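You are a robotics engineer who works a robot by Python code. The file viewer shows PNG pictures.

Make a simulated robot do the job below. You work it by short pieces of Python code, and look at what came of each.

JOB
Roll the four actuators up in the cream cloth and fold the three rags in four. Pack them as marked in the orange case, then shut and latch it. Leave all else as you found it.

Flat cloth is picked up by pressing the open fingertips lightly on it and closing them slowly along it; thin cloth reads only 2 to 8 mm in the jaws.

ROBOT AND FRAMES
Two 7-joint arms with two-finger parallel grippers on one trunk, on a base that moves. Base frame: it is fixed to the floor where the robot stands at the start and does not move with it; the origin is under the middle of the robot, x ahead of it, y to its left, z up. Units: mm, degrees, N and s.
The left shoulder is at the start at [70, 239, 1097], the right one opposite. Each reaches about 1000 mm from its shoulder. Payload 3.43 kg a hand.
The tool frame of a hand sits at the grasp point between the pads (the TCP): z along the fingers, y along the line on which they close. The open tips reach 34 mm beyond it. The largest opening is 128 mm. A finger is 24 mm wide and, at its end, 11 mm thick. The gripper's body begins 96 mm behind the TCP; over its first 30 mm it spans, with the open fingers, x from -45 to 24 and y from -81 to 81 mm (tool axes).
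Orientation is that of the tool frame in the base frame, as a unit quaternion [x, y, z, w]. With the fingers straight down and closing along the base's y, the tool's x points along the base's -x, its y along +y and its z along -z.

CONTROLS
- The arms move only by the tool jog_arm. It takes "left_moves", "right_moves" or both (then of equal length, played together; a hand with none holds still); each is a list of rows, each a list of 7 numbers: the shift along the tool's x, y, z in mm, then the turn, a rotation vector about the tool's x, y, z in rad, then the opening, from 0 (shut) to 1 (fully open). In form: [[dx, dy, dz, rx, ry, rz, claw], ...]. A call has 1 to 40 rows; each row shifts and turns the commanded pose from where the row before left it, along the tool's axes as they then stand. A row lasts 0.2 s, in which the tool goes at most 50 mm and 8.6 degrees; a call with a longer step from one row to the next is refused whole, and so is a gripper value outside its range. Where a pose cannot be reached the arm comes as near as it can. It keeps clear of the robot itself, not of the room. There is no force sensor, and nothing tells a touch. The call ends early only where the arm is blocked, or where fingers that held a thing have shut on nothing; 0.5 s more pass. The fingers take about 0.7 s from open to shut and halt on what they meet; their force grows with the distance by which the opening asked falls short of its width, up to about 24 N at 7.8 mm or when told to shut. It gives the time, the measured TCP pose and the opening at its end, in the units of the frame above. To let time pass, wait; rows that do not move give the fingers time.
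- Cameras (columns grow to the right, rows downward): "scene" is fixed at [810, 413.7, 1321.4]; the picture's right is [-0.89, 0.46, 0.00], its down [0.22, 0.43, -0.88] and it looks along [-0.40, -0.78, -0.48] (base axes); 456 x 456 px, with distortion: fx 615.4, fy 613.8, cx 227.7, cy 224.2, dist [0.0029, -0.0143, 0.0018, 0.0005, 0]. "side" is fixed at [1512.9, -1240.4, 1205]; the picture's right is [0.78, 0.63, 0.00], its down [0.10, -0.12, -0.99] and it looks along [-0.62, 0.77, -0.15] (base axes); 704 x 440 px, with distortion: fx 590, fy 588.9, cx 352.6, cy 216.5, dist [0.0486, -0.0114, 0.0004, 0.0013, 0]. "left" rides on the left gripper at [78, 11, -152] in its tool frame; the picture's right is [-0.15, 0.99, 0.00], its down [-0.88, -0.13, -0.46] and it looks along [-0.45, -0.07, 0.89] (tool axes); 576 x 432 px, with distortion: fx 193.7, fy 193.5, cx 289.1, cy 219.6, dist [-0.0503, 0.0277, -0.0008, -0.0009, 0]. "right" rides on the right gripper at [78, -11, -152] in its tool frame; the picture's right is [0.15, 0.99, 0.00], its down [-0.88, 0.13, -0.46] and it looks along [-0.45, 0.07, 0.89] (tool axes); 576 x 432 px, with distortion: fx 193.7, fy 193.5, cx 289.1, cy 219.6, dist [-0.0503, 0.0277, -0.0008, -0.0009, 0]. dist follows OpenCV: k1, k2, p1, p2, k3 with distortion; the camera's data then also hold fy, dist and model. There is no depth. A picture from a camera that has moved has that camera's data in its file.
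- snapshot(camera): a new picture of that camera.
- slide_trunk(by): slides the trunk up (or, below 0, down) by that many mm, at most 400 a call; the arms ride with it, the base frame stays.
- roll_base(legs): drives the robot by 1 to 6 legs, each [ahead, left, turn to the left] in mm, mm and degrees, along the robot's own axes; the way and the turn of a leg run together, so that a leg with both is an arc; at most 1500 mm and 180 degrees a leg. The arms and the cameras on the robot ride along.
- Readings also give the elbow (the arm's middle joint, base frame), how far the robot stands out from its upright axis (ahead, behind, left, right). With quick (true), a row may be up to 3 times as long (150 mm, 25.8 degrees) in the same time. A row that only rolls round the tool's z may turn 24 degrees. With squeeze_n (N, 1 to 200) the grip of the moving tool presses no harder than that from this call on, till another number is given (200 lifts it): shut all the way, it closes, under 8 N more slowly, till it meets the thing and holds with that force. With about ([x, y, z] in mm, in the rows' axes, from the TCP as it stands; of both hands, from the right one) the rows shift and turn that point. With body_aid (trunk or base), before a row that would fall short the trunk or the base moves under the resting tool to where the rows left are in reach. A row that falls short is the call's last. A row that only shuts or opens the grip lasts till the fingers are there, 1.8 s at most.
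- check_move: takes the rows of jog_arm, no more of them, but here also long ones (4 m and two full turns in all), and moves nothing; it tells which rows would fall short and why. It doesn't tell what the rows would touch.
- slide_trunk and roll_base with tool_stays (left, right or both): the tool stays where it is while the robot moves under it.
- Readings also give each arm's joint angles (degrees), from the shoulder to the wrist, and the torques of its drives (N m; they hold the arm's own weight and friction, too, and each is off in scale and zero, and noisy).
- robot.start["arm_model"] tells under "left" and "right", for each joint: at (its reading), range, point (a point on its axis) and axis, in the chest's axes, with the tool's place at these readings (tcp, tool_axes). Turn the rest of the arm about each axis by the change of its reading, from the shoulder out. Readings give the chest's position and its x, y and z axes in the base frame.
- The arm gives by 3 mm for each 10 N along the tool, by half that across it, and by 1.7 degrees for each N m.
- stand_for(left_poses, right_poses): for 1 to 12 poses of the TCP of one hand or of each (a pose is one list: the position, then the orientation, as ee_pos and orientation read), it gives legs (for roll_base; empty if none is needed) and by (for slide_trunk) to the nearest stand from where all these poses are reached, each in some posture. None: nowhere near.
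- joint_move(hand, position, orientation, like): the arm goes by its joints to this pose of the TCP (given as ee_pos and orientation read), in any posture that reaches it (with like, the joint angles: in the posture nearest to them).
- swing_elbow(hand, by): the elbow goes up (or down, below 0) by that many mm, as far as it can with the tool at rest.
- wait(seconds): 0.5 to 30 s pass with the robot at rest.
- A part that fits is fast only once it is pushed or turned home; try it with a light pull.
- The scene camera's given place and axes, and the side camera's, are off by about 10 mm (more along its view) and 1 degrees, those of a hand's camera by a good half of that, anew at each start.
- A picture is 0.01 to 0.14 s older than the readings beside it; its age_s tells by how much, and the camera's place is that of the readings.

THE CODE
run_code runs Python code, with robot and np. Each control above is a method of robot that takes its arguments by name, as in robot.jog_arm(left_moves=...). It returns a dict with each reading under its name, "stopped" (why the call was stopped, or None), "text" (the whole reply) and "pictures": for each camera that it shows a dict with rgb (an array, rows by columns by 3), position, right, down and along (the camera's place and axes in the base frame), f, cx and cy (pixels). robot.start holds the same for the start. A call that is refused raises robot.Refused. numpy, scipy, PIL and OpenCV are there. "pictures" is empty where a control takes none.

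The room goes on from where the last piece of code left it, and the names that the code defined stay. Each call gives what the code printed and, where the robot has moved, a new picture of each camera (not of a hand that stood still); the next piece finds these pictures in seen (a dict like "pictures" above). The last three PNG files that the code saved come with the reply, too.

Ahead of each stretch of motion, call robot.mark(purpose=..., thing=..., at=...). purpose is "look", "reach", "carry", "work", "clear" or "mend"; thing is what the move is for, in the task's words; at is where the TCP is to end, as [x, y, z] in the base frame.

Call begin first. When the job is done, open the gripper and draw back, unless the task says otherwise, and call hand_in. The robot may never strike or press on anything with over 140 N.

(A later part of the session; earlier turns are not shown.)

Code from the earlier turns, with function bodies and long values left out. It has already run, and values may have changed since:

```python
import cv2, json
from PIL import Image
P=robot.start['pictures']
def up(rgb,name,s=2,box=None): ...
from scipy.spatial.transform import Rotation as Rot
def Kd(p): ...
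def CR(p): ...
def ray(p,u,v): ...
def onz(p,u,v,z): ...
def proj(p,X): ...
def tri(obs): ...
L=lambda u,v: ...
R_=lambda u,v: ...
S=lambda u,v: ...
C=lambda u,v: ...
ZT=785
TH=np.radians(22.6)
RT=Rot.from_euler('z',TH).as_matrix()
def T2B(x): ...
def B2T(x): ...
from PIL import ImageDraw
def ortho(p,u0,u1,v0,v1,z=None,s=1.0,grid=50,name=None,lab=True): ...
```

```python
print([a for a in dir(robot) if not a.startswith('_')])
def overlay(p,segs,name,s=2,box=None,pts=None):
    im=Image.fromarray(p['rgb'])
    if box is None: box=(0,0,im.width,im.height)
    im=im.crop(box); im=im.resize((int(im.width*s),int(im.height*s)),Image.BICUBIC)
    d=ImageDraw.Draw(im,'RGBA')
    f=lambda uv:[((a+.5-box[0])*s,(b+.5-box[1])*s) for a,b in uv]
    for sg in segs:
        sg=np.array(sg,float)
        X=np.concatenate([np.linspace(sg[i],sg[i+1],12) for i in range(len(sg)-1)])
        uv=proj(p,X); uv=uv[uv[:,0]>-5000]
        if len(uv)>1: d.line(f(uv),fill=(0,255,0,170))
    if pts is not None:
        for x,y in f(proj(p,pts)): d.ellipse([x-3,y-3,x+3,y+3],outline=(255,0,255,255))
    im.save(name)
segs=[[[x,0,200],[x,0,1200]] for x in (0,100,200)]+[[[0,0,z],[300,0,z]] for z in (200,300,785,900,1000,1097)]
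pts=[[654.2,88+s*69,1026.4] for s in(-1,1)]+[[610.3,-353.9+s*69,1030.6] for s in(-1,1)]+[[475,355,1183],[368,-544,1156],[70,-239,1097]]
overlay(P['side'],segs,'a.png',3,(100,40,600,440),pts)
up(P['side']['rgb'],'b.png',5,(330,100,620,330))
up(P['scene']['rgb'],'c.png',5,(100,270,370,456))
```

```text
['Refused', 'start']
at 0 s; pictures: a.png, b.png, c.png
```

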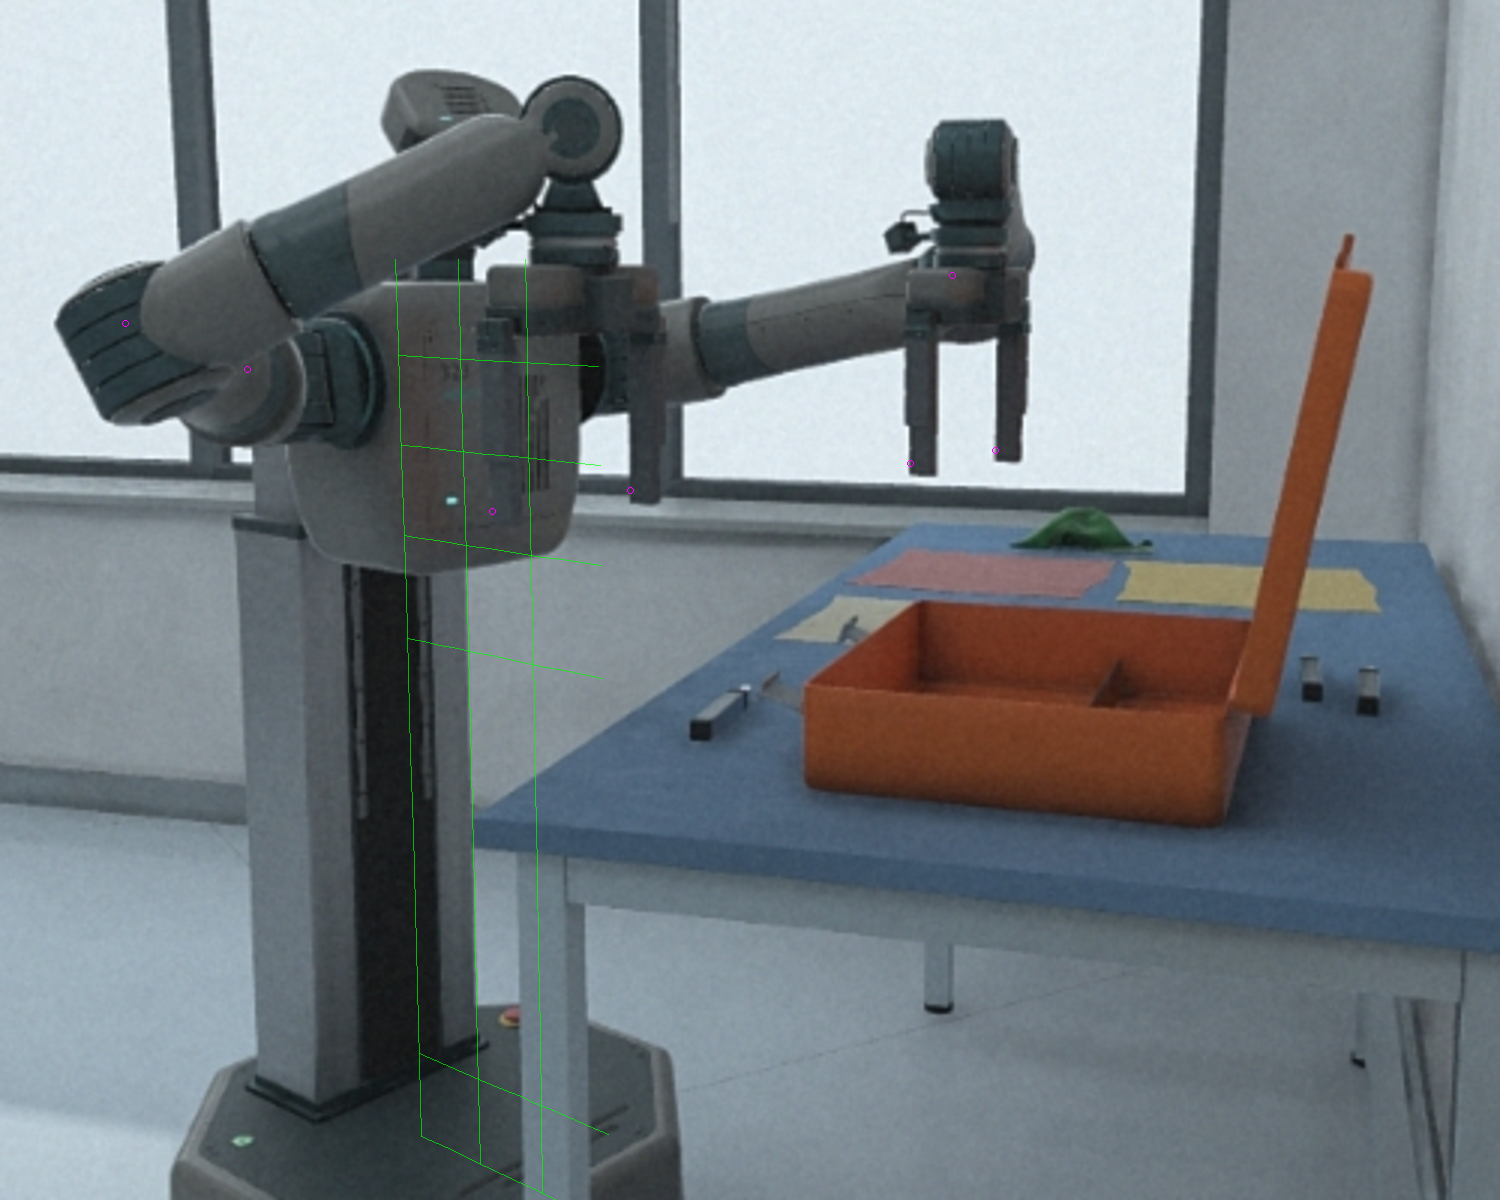

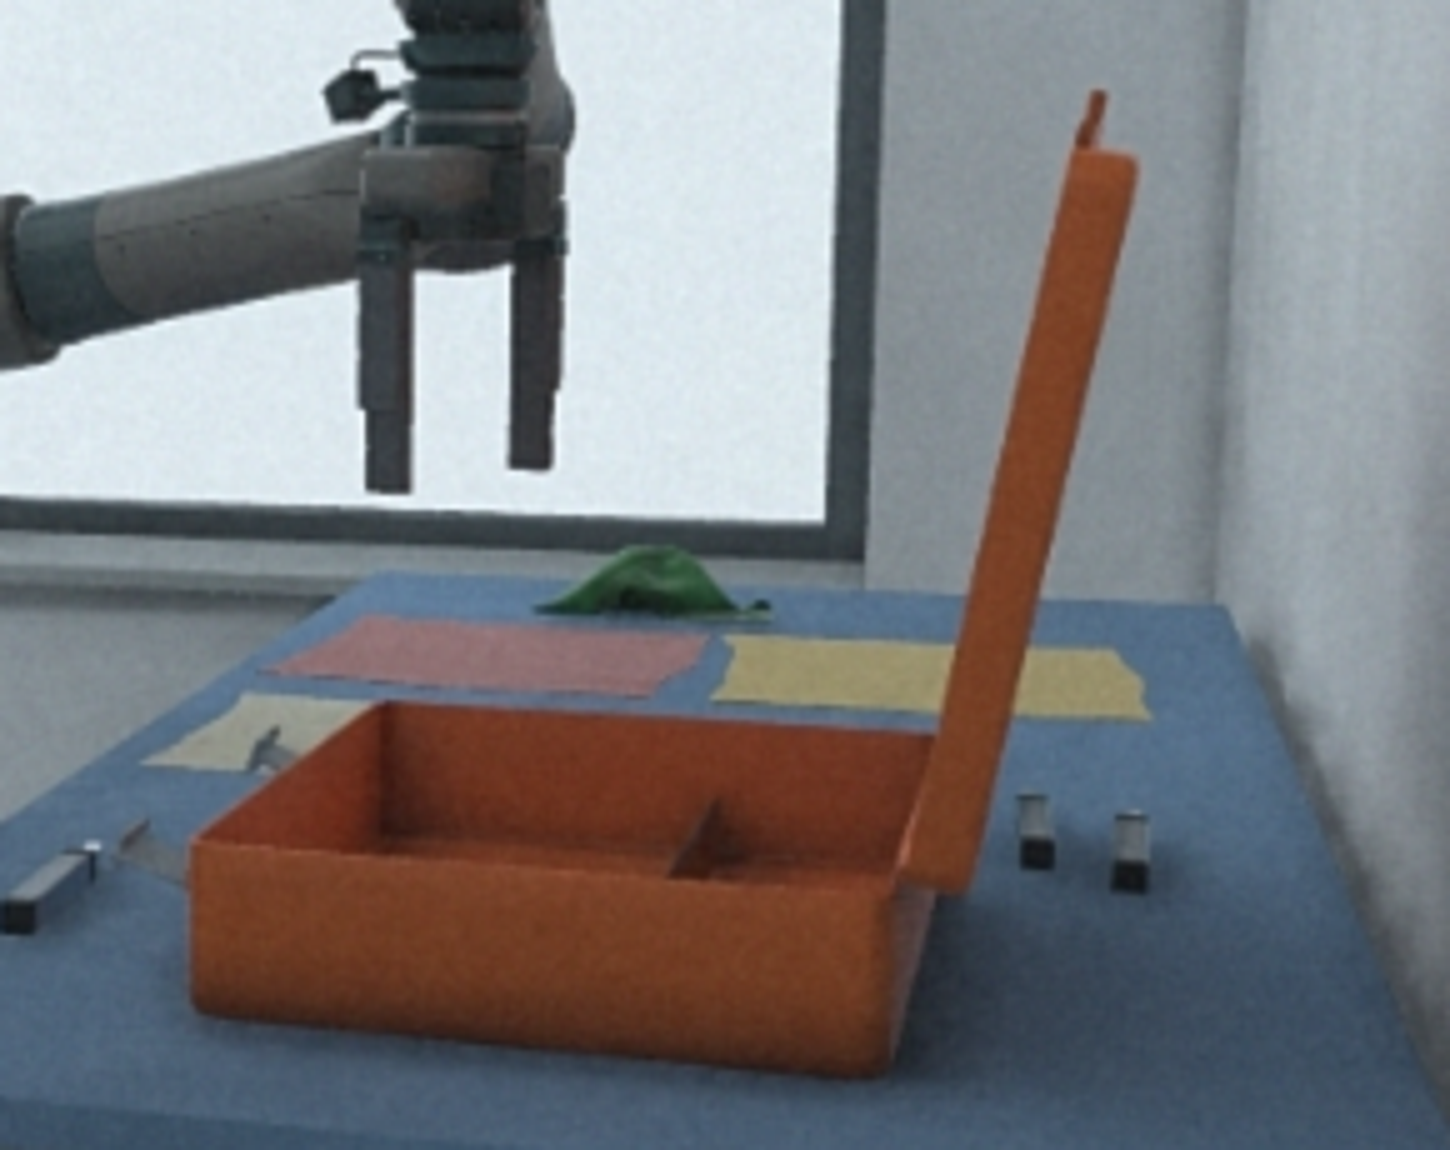

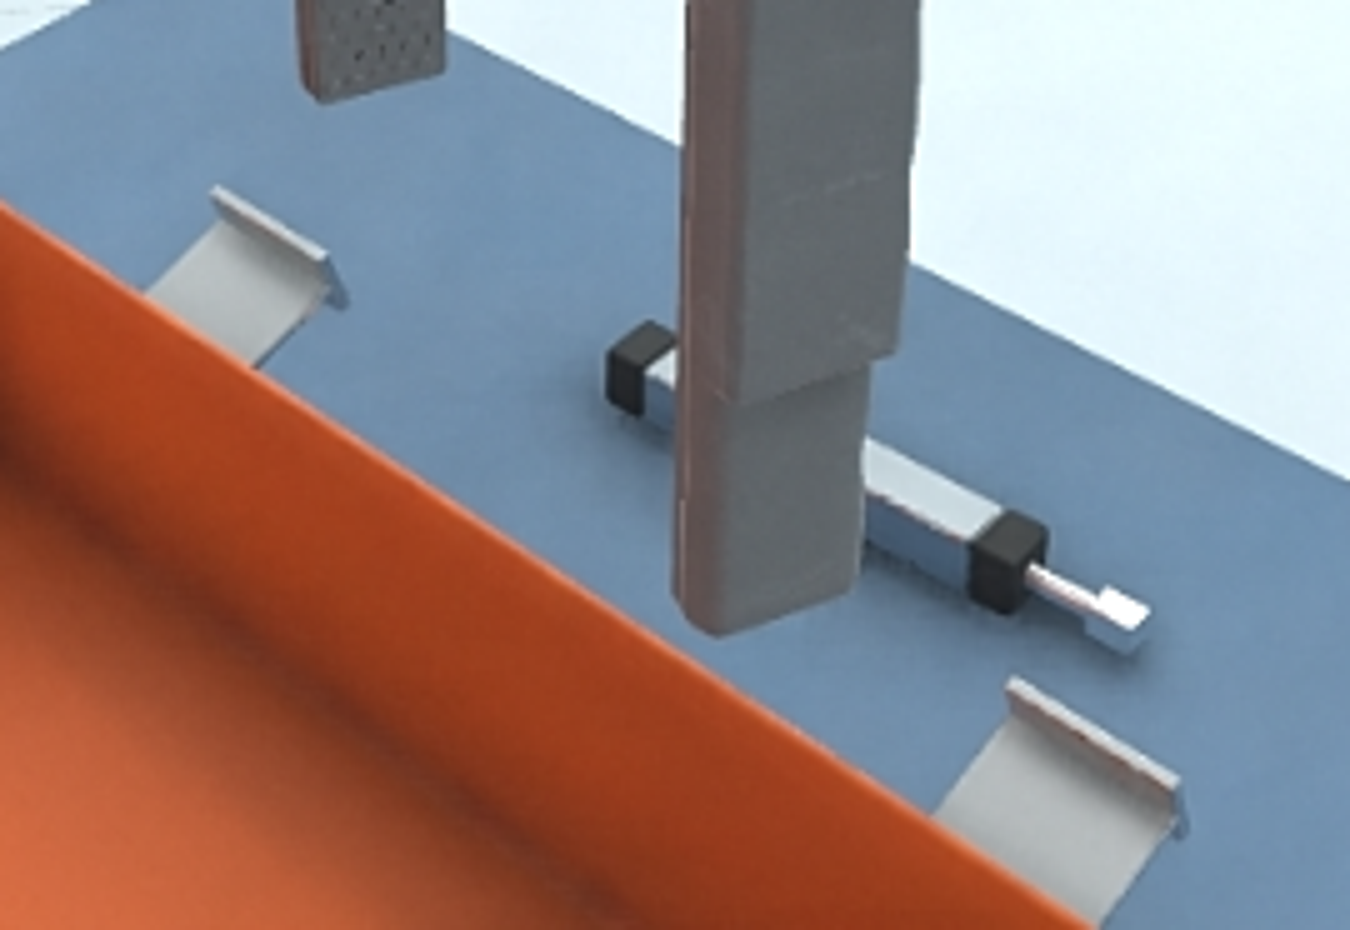

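```python
from scipy.spatial.transform import Slerp
from scipy.optimize import least_squares
ST=dict(robot.start)
AM=robot.start['arm_model']
def fk(h,q,ch=None):
    m=AM[h]; R=np.eye(3); t=np.zeros(3); pts=[]
    for i in range(7):
        a=np.array(m['axis'][i]);a=a/np.linalg.norm(a);p=np.array(m['point'][i])
        pts.append(R@p+t)
        Ri=Rot.from_rotvec(a*np.radians(q[i]-m['at'][i])).as_matrix()
        t=t+R@(p-Ri@p); R=R@Ri
    tcp=R@np.array(m['tcp'])+t; Rt=R@np.array(m['tool_axes']).T
    pts=np.array(pts)
    if ch is not None:
        c,A=ch; tcp=A@tcp+c; Rt=A@Rt; pts=pts@A.T+c
    return tcp,Rt,pts
def chest(r=None):
    r=r or ST; return np.array(r['chest position']),np.array(r['chest axes']).T
def meas(h,r=None):
    r=r or ST
    return B2T(r[h+'_ee_pos']), Rot.from_matrix(RT.T@Rot.from_quat(r[h+'_orientation']).as_matrix())
def ori(yaw,lean=0,ldir=0):
    # tool z down, tool x heading = yaw (table frame); wrist leans by 'lean' deg toward heading ldir
    y=np.radians(yaw); x=np.array([np.cos(y),np.sin(y),0]); z=np.array([0,0,-1.])
    R=Rot.from_matrix(np.stack([x,np.cross(z,x),z],1))
    l=np.radians(ldir); ax=np.array([-np.sin(l),np.cos(l),0])
    return Rot.from_rotvec(ax*np.radians(lean))*R
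CMD={h:[*meas(h),128.] for h in('left','right')}
def basepose(r=None):
    r=r or ST; x,y,hd=r['robot x, y, heading']; p=B2T([x,y,0]); return np.array([p[0],p[1],hd-np.degrees(TH)])
def report(r=None):
    r=r or ST
    print('t',r['t'],'stopped',r['stopped'],'base',basepose(r),'chest z',r['chest position'][2])
    for h in('left','right'):
        p,R=meas(h,r); M=R.as_matrix()
        print(h,'tcp',p,'tip',p+34*M[:,2],'err',p-CMD[h][0],'rerr %.1f'%np.degrees((R*CMD[h][1].inv()).magnitude()),'open',r[h+'_opening'],'q',r[h+'_joint angles'],'elb',B2T(r[h+'_elbow']))
        print('   tau',r[h+'_joint torques'])
HIST=[]
def upd(r):
    global ST
    ST=dict(r); HIST.append({k:v for k,v in r.items() if k!='pictures'}); return r
def torows(h,poses):
    p,R,o=CMD[h]; rows=[]
    for p2,R2,o2 in poses:
        d=R.inv().apply(np.array(p2)-p); rv=(R.inv()*R2).as_rotvec()
        rows.append([*map(float,d),*map(float,rv),float(np.clip(o2/128.,0,1))]); p,R=np.array(p2,float),R2
    return rows
def W(p=None,R=None,o=None,v=230,n=None,r=0,w=8.0):
    # waypoint: v mm/s limit on the way to it, n forced rows, r corner rounding (flow through if >0)
    return dict(p=p,R=R,o=o,v=v,n=n,r=r,w=w)
def plan(h,wps,start=None):
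    p,R,o=start or CMD[h]; out=[]
    segs=[]; cur=[]
    for w in wps:
        w=dict(w); w['p']=p if w['p'] is None else np.array(w['p'],float); w['R']=R if w['R'] is None else w['R']; w['o']=o if w['o'] is None else w['o']
        cur.append(((p,R,o),w)); p,R,o=w['p'],w['R'],w['o']
        if w['r']==0: segs.append(cur); cur=[]
    if cur: segs.append(cur)
    for sg in segs:
        dur=[]
        for (p0,R0,o0),w in sg:
            d=max(np.linalg.norm(w['p']-p0)/(w['v']*.2),np.degrees((w['R']*R0.inv()).magnitude())/w['w'],abs(w['o']-o0)/36,1e-3)
            dur.append(w['n'] if w['n'] else d)
        T=np.concatenate([[0],np.cumsum(dur)])
        Ps=np.array([sg[0][0][0]]+[w['p'] for _,w in sg]); Os=[sg[0][0][2]]+[w['o'] for _,w in sg]
        sl=Slerp(T,Rot.concatenate([sg[0][0][1]]+[w['R'] for _,w in sg]))
        def pos(t):
            x=np.array([np.interp(t,T,Ps[:,k]) for k in range(3)])
            for i in range(1,len(sg)):
                r=sg[i-1][1]['r']; va=(Ps[i]-Ps[i-1])/dur[i-1]; vb=(Ps[i+1]-Ps[i])/dur[i]
                tb=min(r/max(np.linalg.norm(va),np.linalg.norm(vb),1e-6),dur[i-1]/2,dur[i]/2)
                dt=t-T[i]
                if abs(dt)<tb: x=x+(vb-va)*(tb-abs(dt))**2/(4*tb)
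            return x
        forced=all(w['n'] for _,w in sg)
        if forced or T[-1]<2.5:
            N=max(1,int(np.ceil(T[-1]-1e-6))); ts=np.linspace(0,T[-1],N+1)[1:]
        else:
            N=int(np.ceil(T[-1]+1.0)); wt=np.ones(N); wt[0]=.55; wt[-1]=.45
            ts=np.cumsum(wt)/wt.sum()*T[-1]
        for t in ts:
            t=min(t,T[-1]); out.append((pos(t),sl(t),float(np.interp(t,T,Os))))
    return out
def stretch(poses,h,N,start=None):
    if len(poses)==N: return poses
    s=[tuple(start or CMD[h])]+list(poses); T=np.arange(len(s)); sl=Slerp(T,Rot.concatenate([a[1] for a in s])); Ps=np.array([a[0] for a in s]); Os=[a[2] for a in s]
    return [(np.array([np.interp(t,T,Ps[:,k]) for k in range(3)]),sl(min(t,T[-1])),float(np.interp(t,T,Os))) for t in np.linspace(0,T[-1],N+1)[1:]]
def both(wl,wr):
    a=plan('left',wl);b=plan('right',wr);N=max(len(a),len(b)); return dict(left=stretch(a,'left',N),right=stretch(b,'right',N))
def pad(d):
    d={h:list(v) for h,v in d.items() if v}
    N=max(len(v) for v in d.values())
    for h in d: d[h]+= [d[h][-1]]*(N-len(d[h]))
    return d,N
def check(left=None,right=None):
    d,N=pad(dict(left=left,right=right))
    if N>40: d={h:[v[int(round(i))] for i in np.linspace(0,N-1,40)] for h,v in d.items()}
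    r=robot.check_move(**{h+'_moves':torows(h,v) for h,v in d.items()}); print(N,'rows:',r['text'])
def go(left=None,right=None,quiet=False,**kw):
    d,N=pad(dict(left=left,right=right))
    k=int(np.ceil(N/40)); cuts=np.linspace(0,N,k+1).astype(int)
    for i,j in zip(cuts[:-1],cuts[1:]):
        r=upd(robot.jog_arm(**{h+'_moves':torows(h,v[i:j]) for h,v in d.items()},**kw))
        for h,v in d.items(): CMD[h]=list(v[j-1])
        if r['stopped']:
            print('STOPPED',r['text']); report()
            for h in d: CMD[h]=[*meas(h),CMD[h][2]]
            raise RuntimeError('stopped')
    if not quiet: report()
    return r
def sync():
    for h in CMD: CMD[h]=[*meas(h),CMD[h][2]]
def mark(purpose,thing,at): robot.mark(purpose=purpose,thing=thing,at=[float(round(x)) for x in T2B(at)])
def drive(u,v,hd=0,**kw):
    b=basepose(); dh=hd-b[2]; a=np.radians(b[2]); d=np.array([u-b[0],v-b[1]])
    loc=np.array([np.cos(a)*d[0]+np.sin(a)*d[1],-np.sin(a)*d[0]+np.cos(a)*d[1]])
    return loc,dh
for h in('left','right'): print(h,fk(h,ST[h+'_joint angles'],chest())[0],CMD[h][0])
print(ori(90,30,0).as_matrix().round(2))
a=ortho(P['left'],380,500,-360,-130,z=803,s=4,grid=20); b=ortho(P['right'],380,500,-360,-130,z=803,s=4,grid=20)
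def cat(ims,name,vert=False):
    if vert:
        im=Image.new('RGB',(max(i.width for i in ims),sum(i.height for i in ims)));y=0
        for i in ims: im.paste(i,(0,y));y+=i.height
    else:
        im=Image.new('RGB',(sum(i.width for i in ims),max(i.height for i in ims)));x=0
        for i in ims: im.paste(i,(x,0));x+=i.width
    im.save(name)
cat([a,b],'a.png',True)
pl=plan('right',[W([435,-262,ZT+34+70],ori(91),70)])
check(right=pl)
```

```text
left [ 649.2   89.3 1063.7] [ 637.8 -170.2 1060.4]
right [ 605.3 -352.9 1068.3] [ 427.4 -561.3 1064.6]
[[ 0.   0.9 -0.5]
 [ 1.   0.   0. ]
 [ 0.  -0.5 -0.9]]
10 rows: every row is in reach
at 0 s; pictures: scene, side, a.png
```

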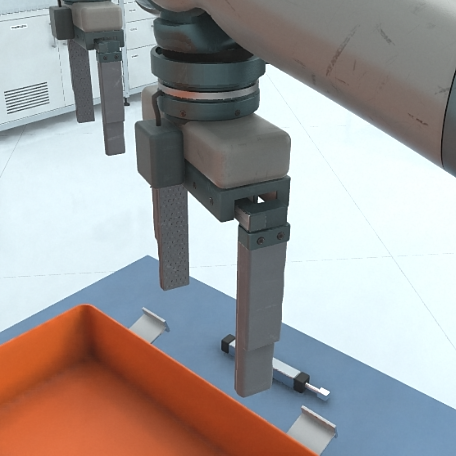

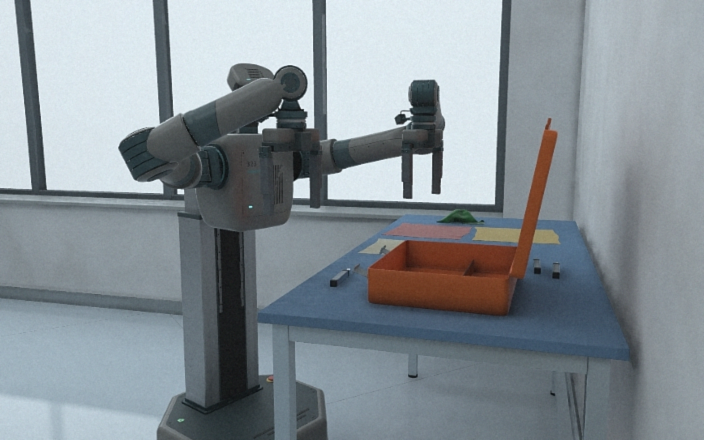

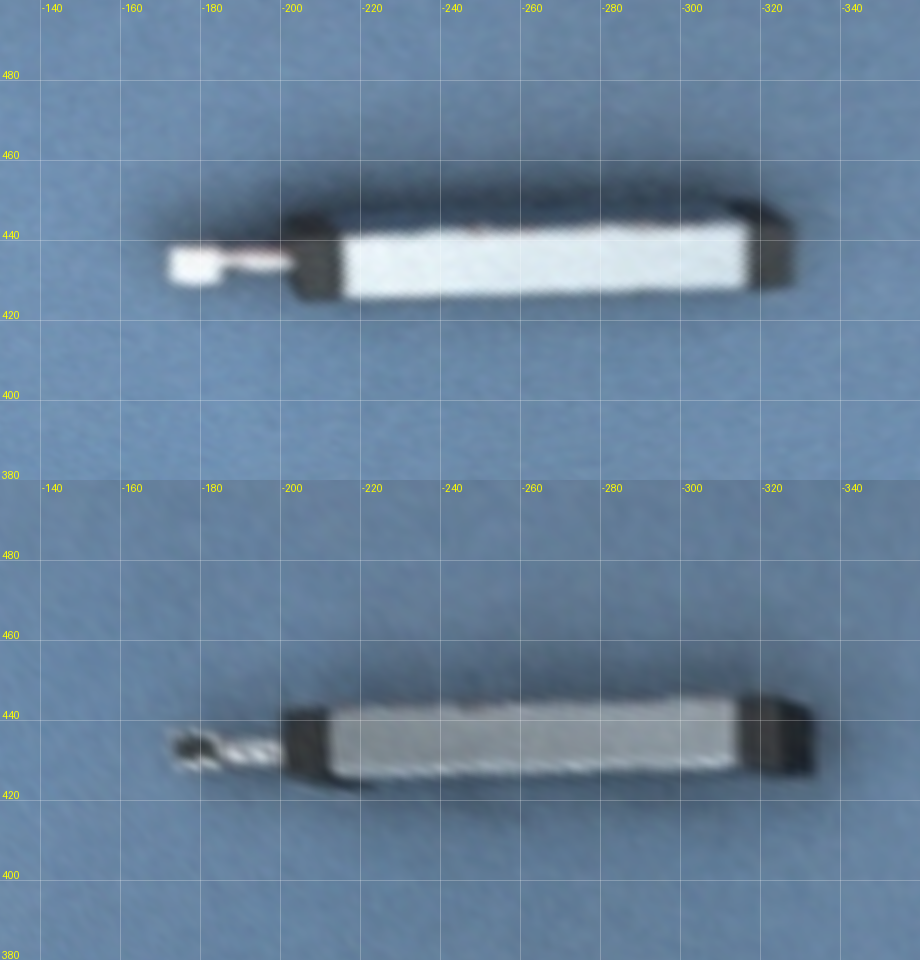

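```python
PICS={'start':dict(P)}
STS={'start':dict(robot.start)}
mark('reach','actuator',[435.5,-260,ZT+34+4])
r=go(right=plan('right',[W([435.5,-300,ZT+34+120],ori(91.3),56,r=60),W([435.5,-260,ZT+34+45])]))
```

```text
t 3.6 stopped None base [ -3.1  -2.  -22.6] chest z 1096.3
left tcp [ 637.9 -169.6 1060.4] tip [ 637.9 -169.5 1026.4] err [0.1 0.6 0. ] rerr 0.0 open 128.1 q [101.0, 19.7, -75.5, 79.8, -82.8, 109.5, -117.4] elb [ 574.6  144.3 1183. ]
   tau [20.27, -1.97, 14.58, -3.81, 0.01, -0.34, -0.41]
right tcp [ 434.5 -258.9  865. ] tip [ 434.3 -259.   831. ] err [-1.   1.1  1. ] rerr 0.3 open 55.9 q [96.5, 27.2, -96.9, 117.8, -86.8, 84.0, -24.0] elb [ 272.3 -553.1 1138. ]
   tau [25.75, -0.85, 10.47, 3.7, -0.08, 0.02, -0.04]
at 4 s; pictures: scene, right, side
```

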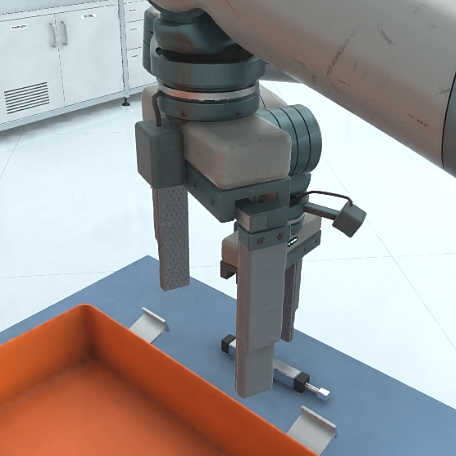

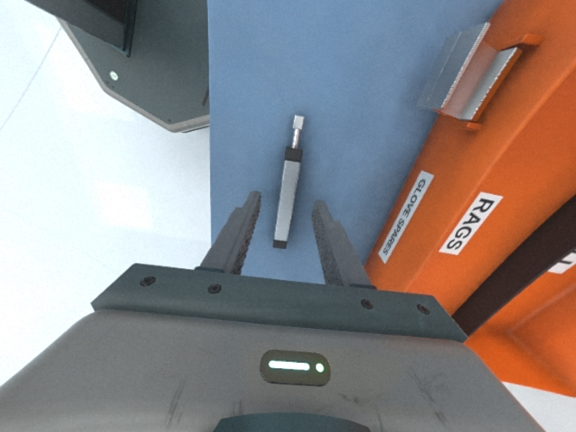

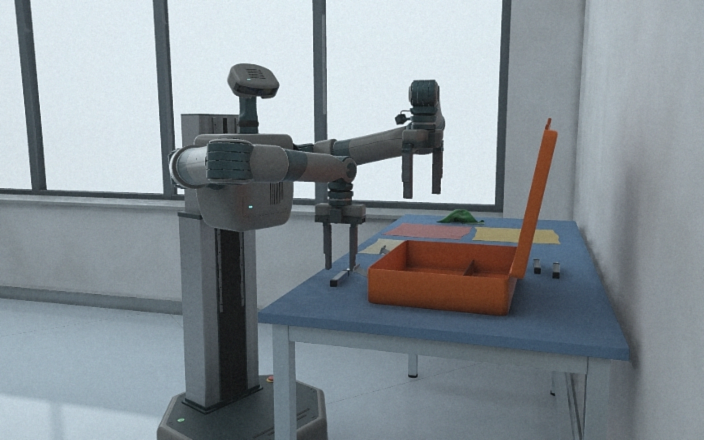

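```python
def keep(name):
    PICS[name]={k:dict(v) for k,v in seen.items()}; STS[name]={k:v for k,v in ST.items() if k!='pictures'}
keep('h1')
def fingersegs(h,r):
    p=np.array(r[h+'_ee_pos']);R=Rot.from_quat(r[h+'_orientation']);o=r[h+'_opening']/2
    sg=[]
    for s in(-1,1):
        sg.append(p+R.apply([[12,s*o,-40],[12,s*o,34],[-12,s*o,34],[-12,s*o,-40]]))
        sg.append(p+R.apply([[12,s*o,34],[12,s*(o+11),34],[12,s*(o+11),0]]))
    return sg
overlay(seen['right'],fingersegs('right',ST),'a.png',7,(190,100,390,290))
overlay(P['right'],fingersegs('right',robot.start),'b.png',7,(180,160,400,270))
overlay(P['left'],fingersegs('left',robot.start),'c.png',7,(180,160,400,270))
```

```text
at 4 s; pictures: a.png, b.png, c.png
```

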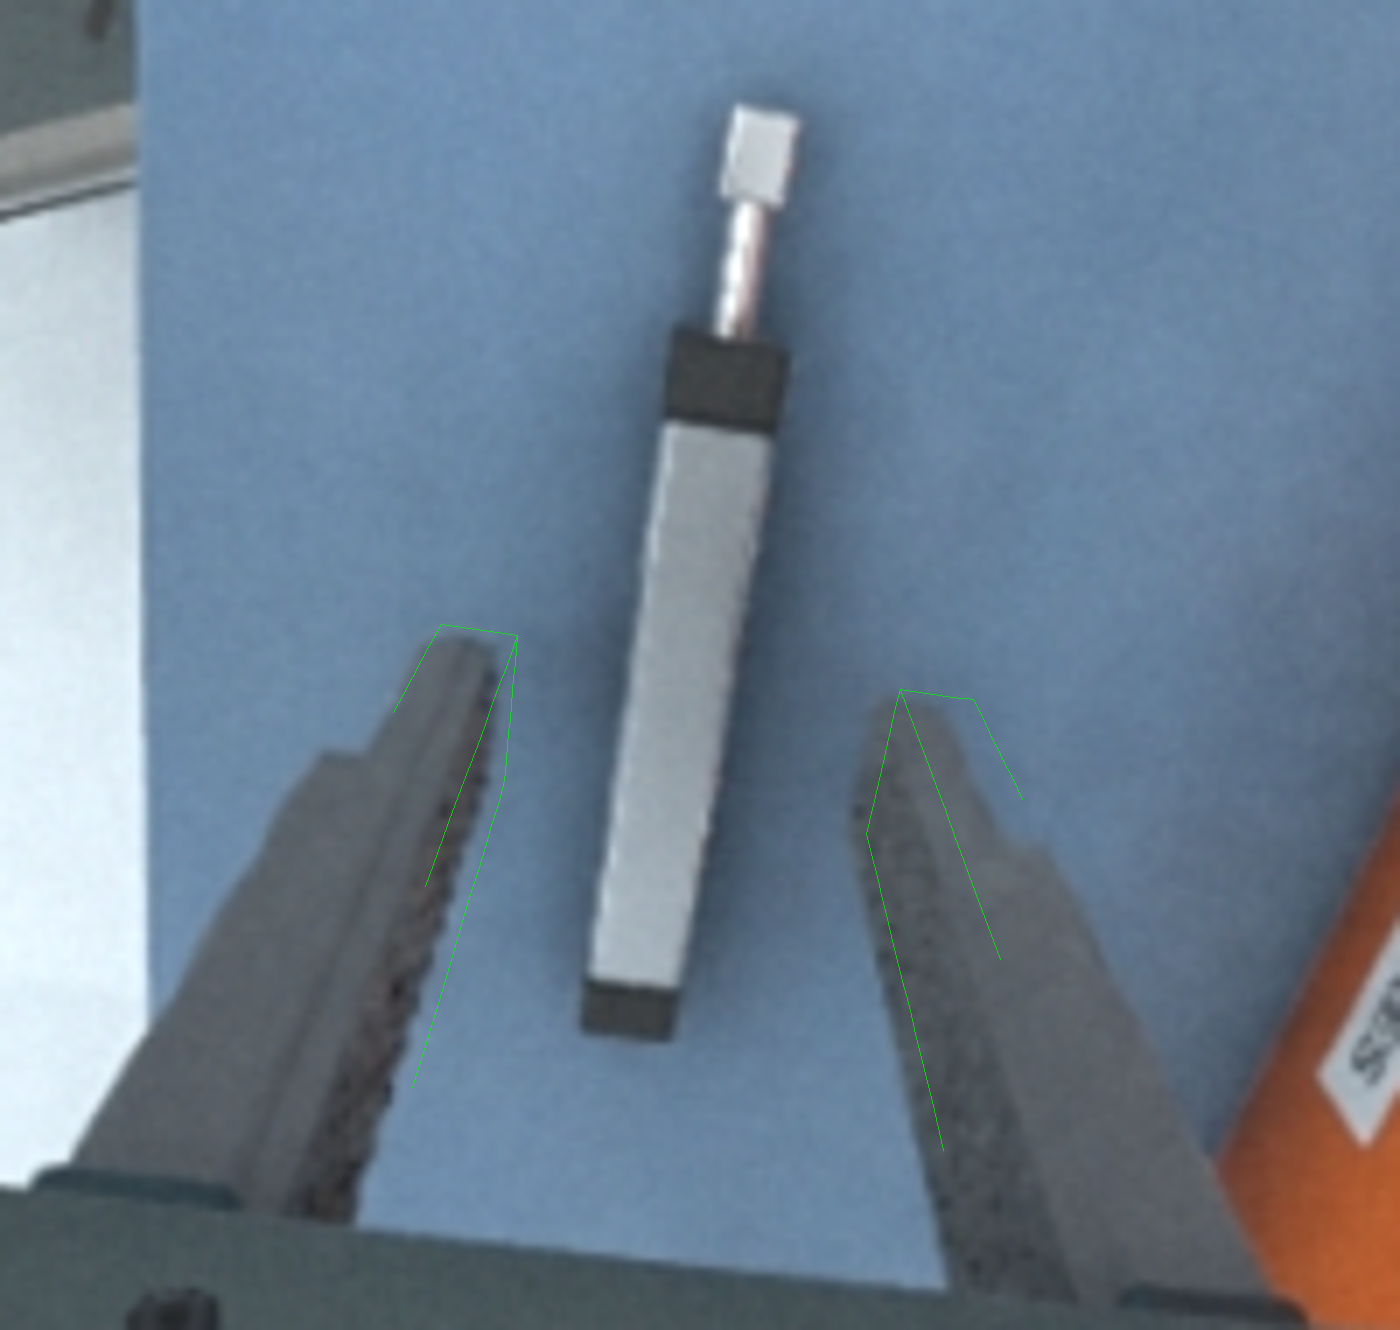

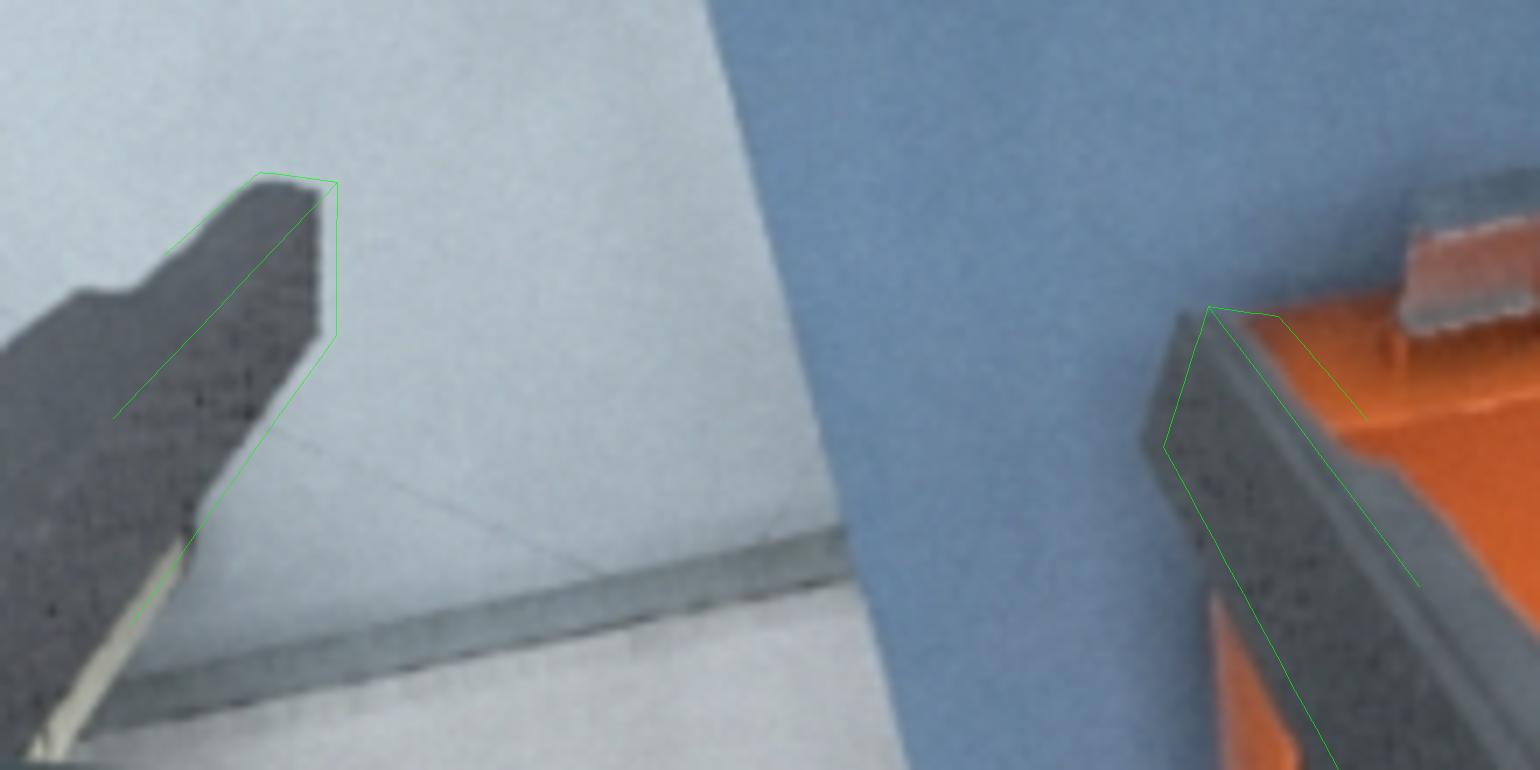

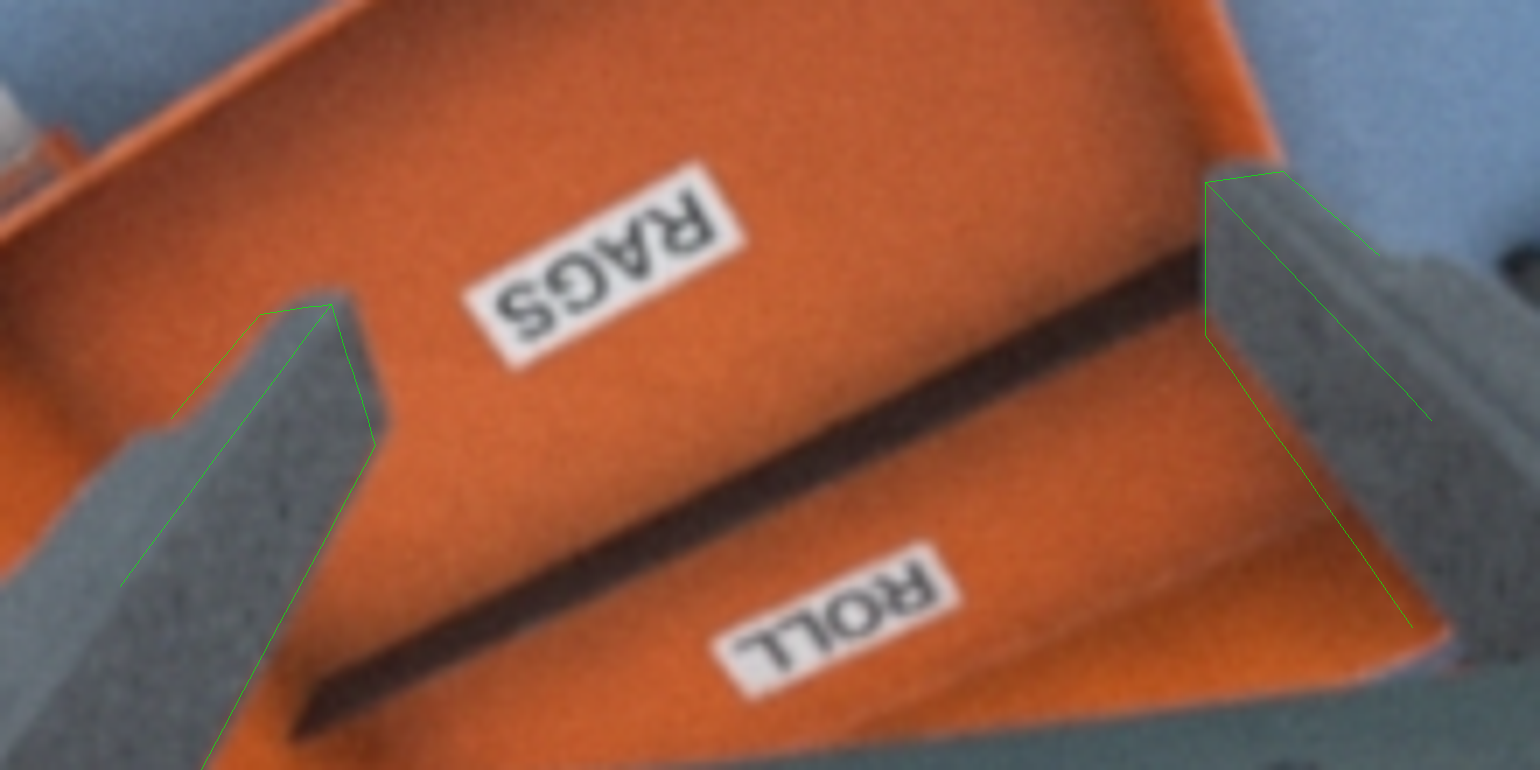

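```python
def zoom(p,box,s,name=None,step=10):
    im=Image.fromarray(p['rgb']).crop(box); im=im.resize((int(im.width*s),int(im.height*s)),Image.BICUBIC)
    if name: im.save(name)
    return im
zoom(PICS['h1']['right'],(360,0,576,300),5,'a.png')
zoom(P['right'],(370,100,576,290),7,'b.png')
zoom(P['left'],(140,40,350,270),6,'c.png')
```

```text
at 4 s; pictures: a.png, b.png, c.png
```

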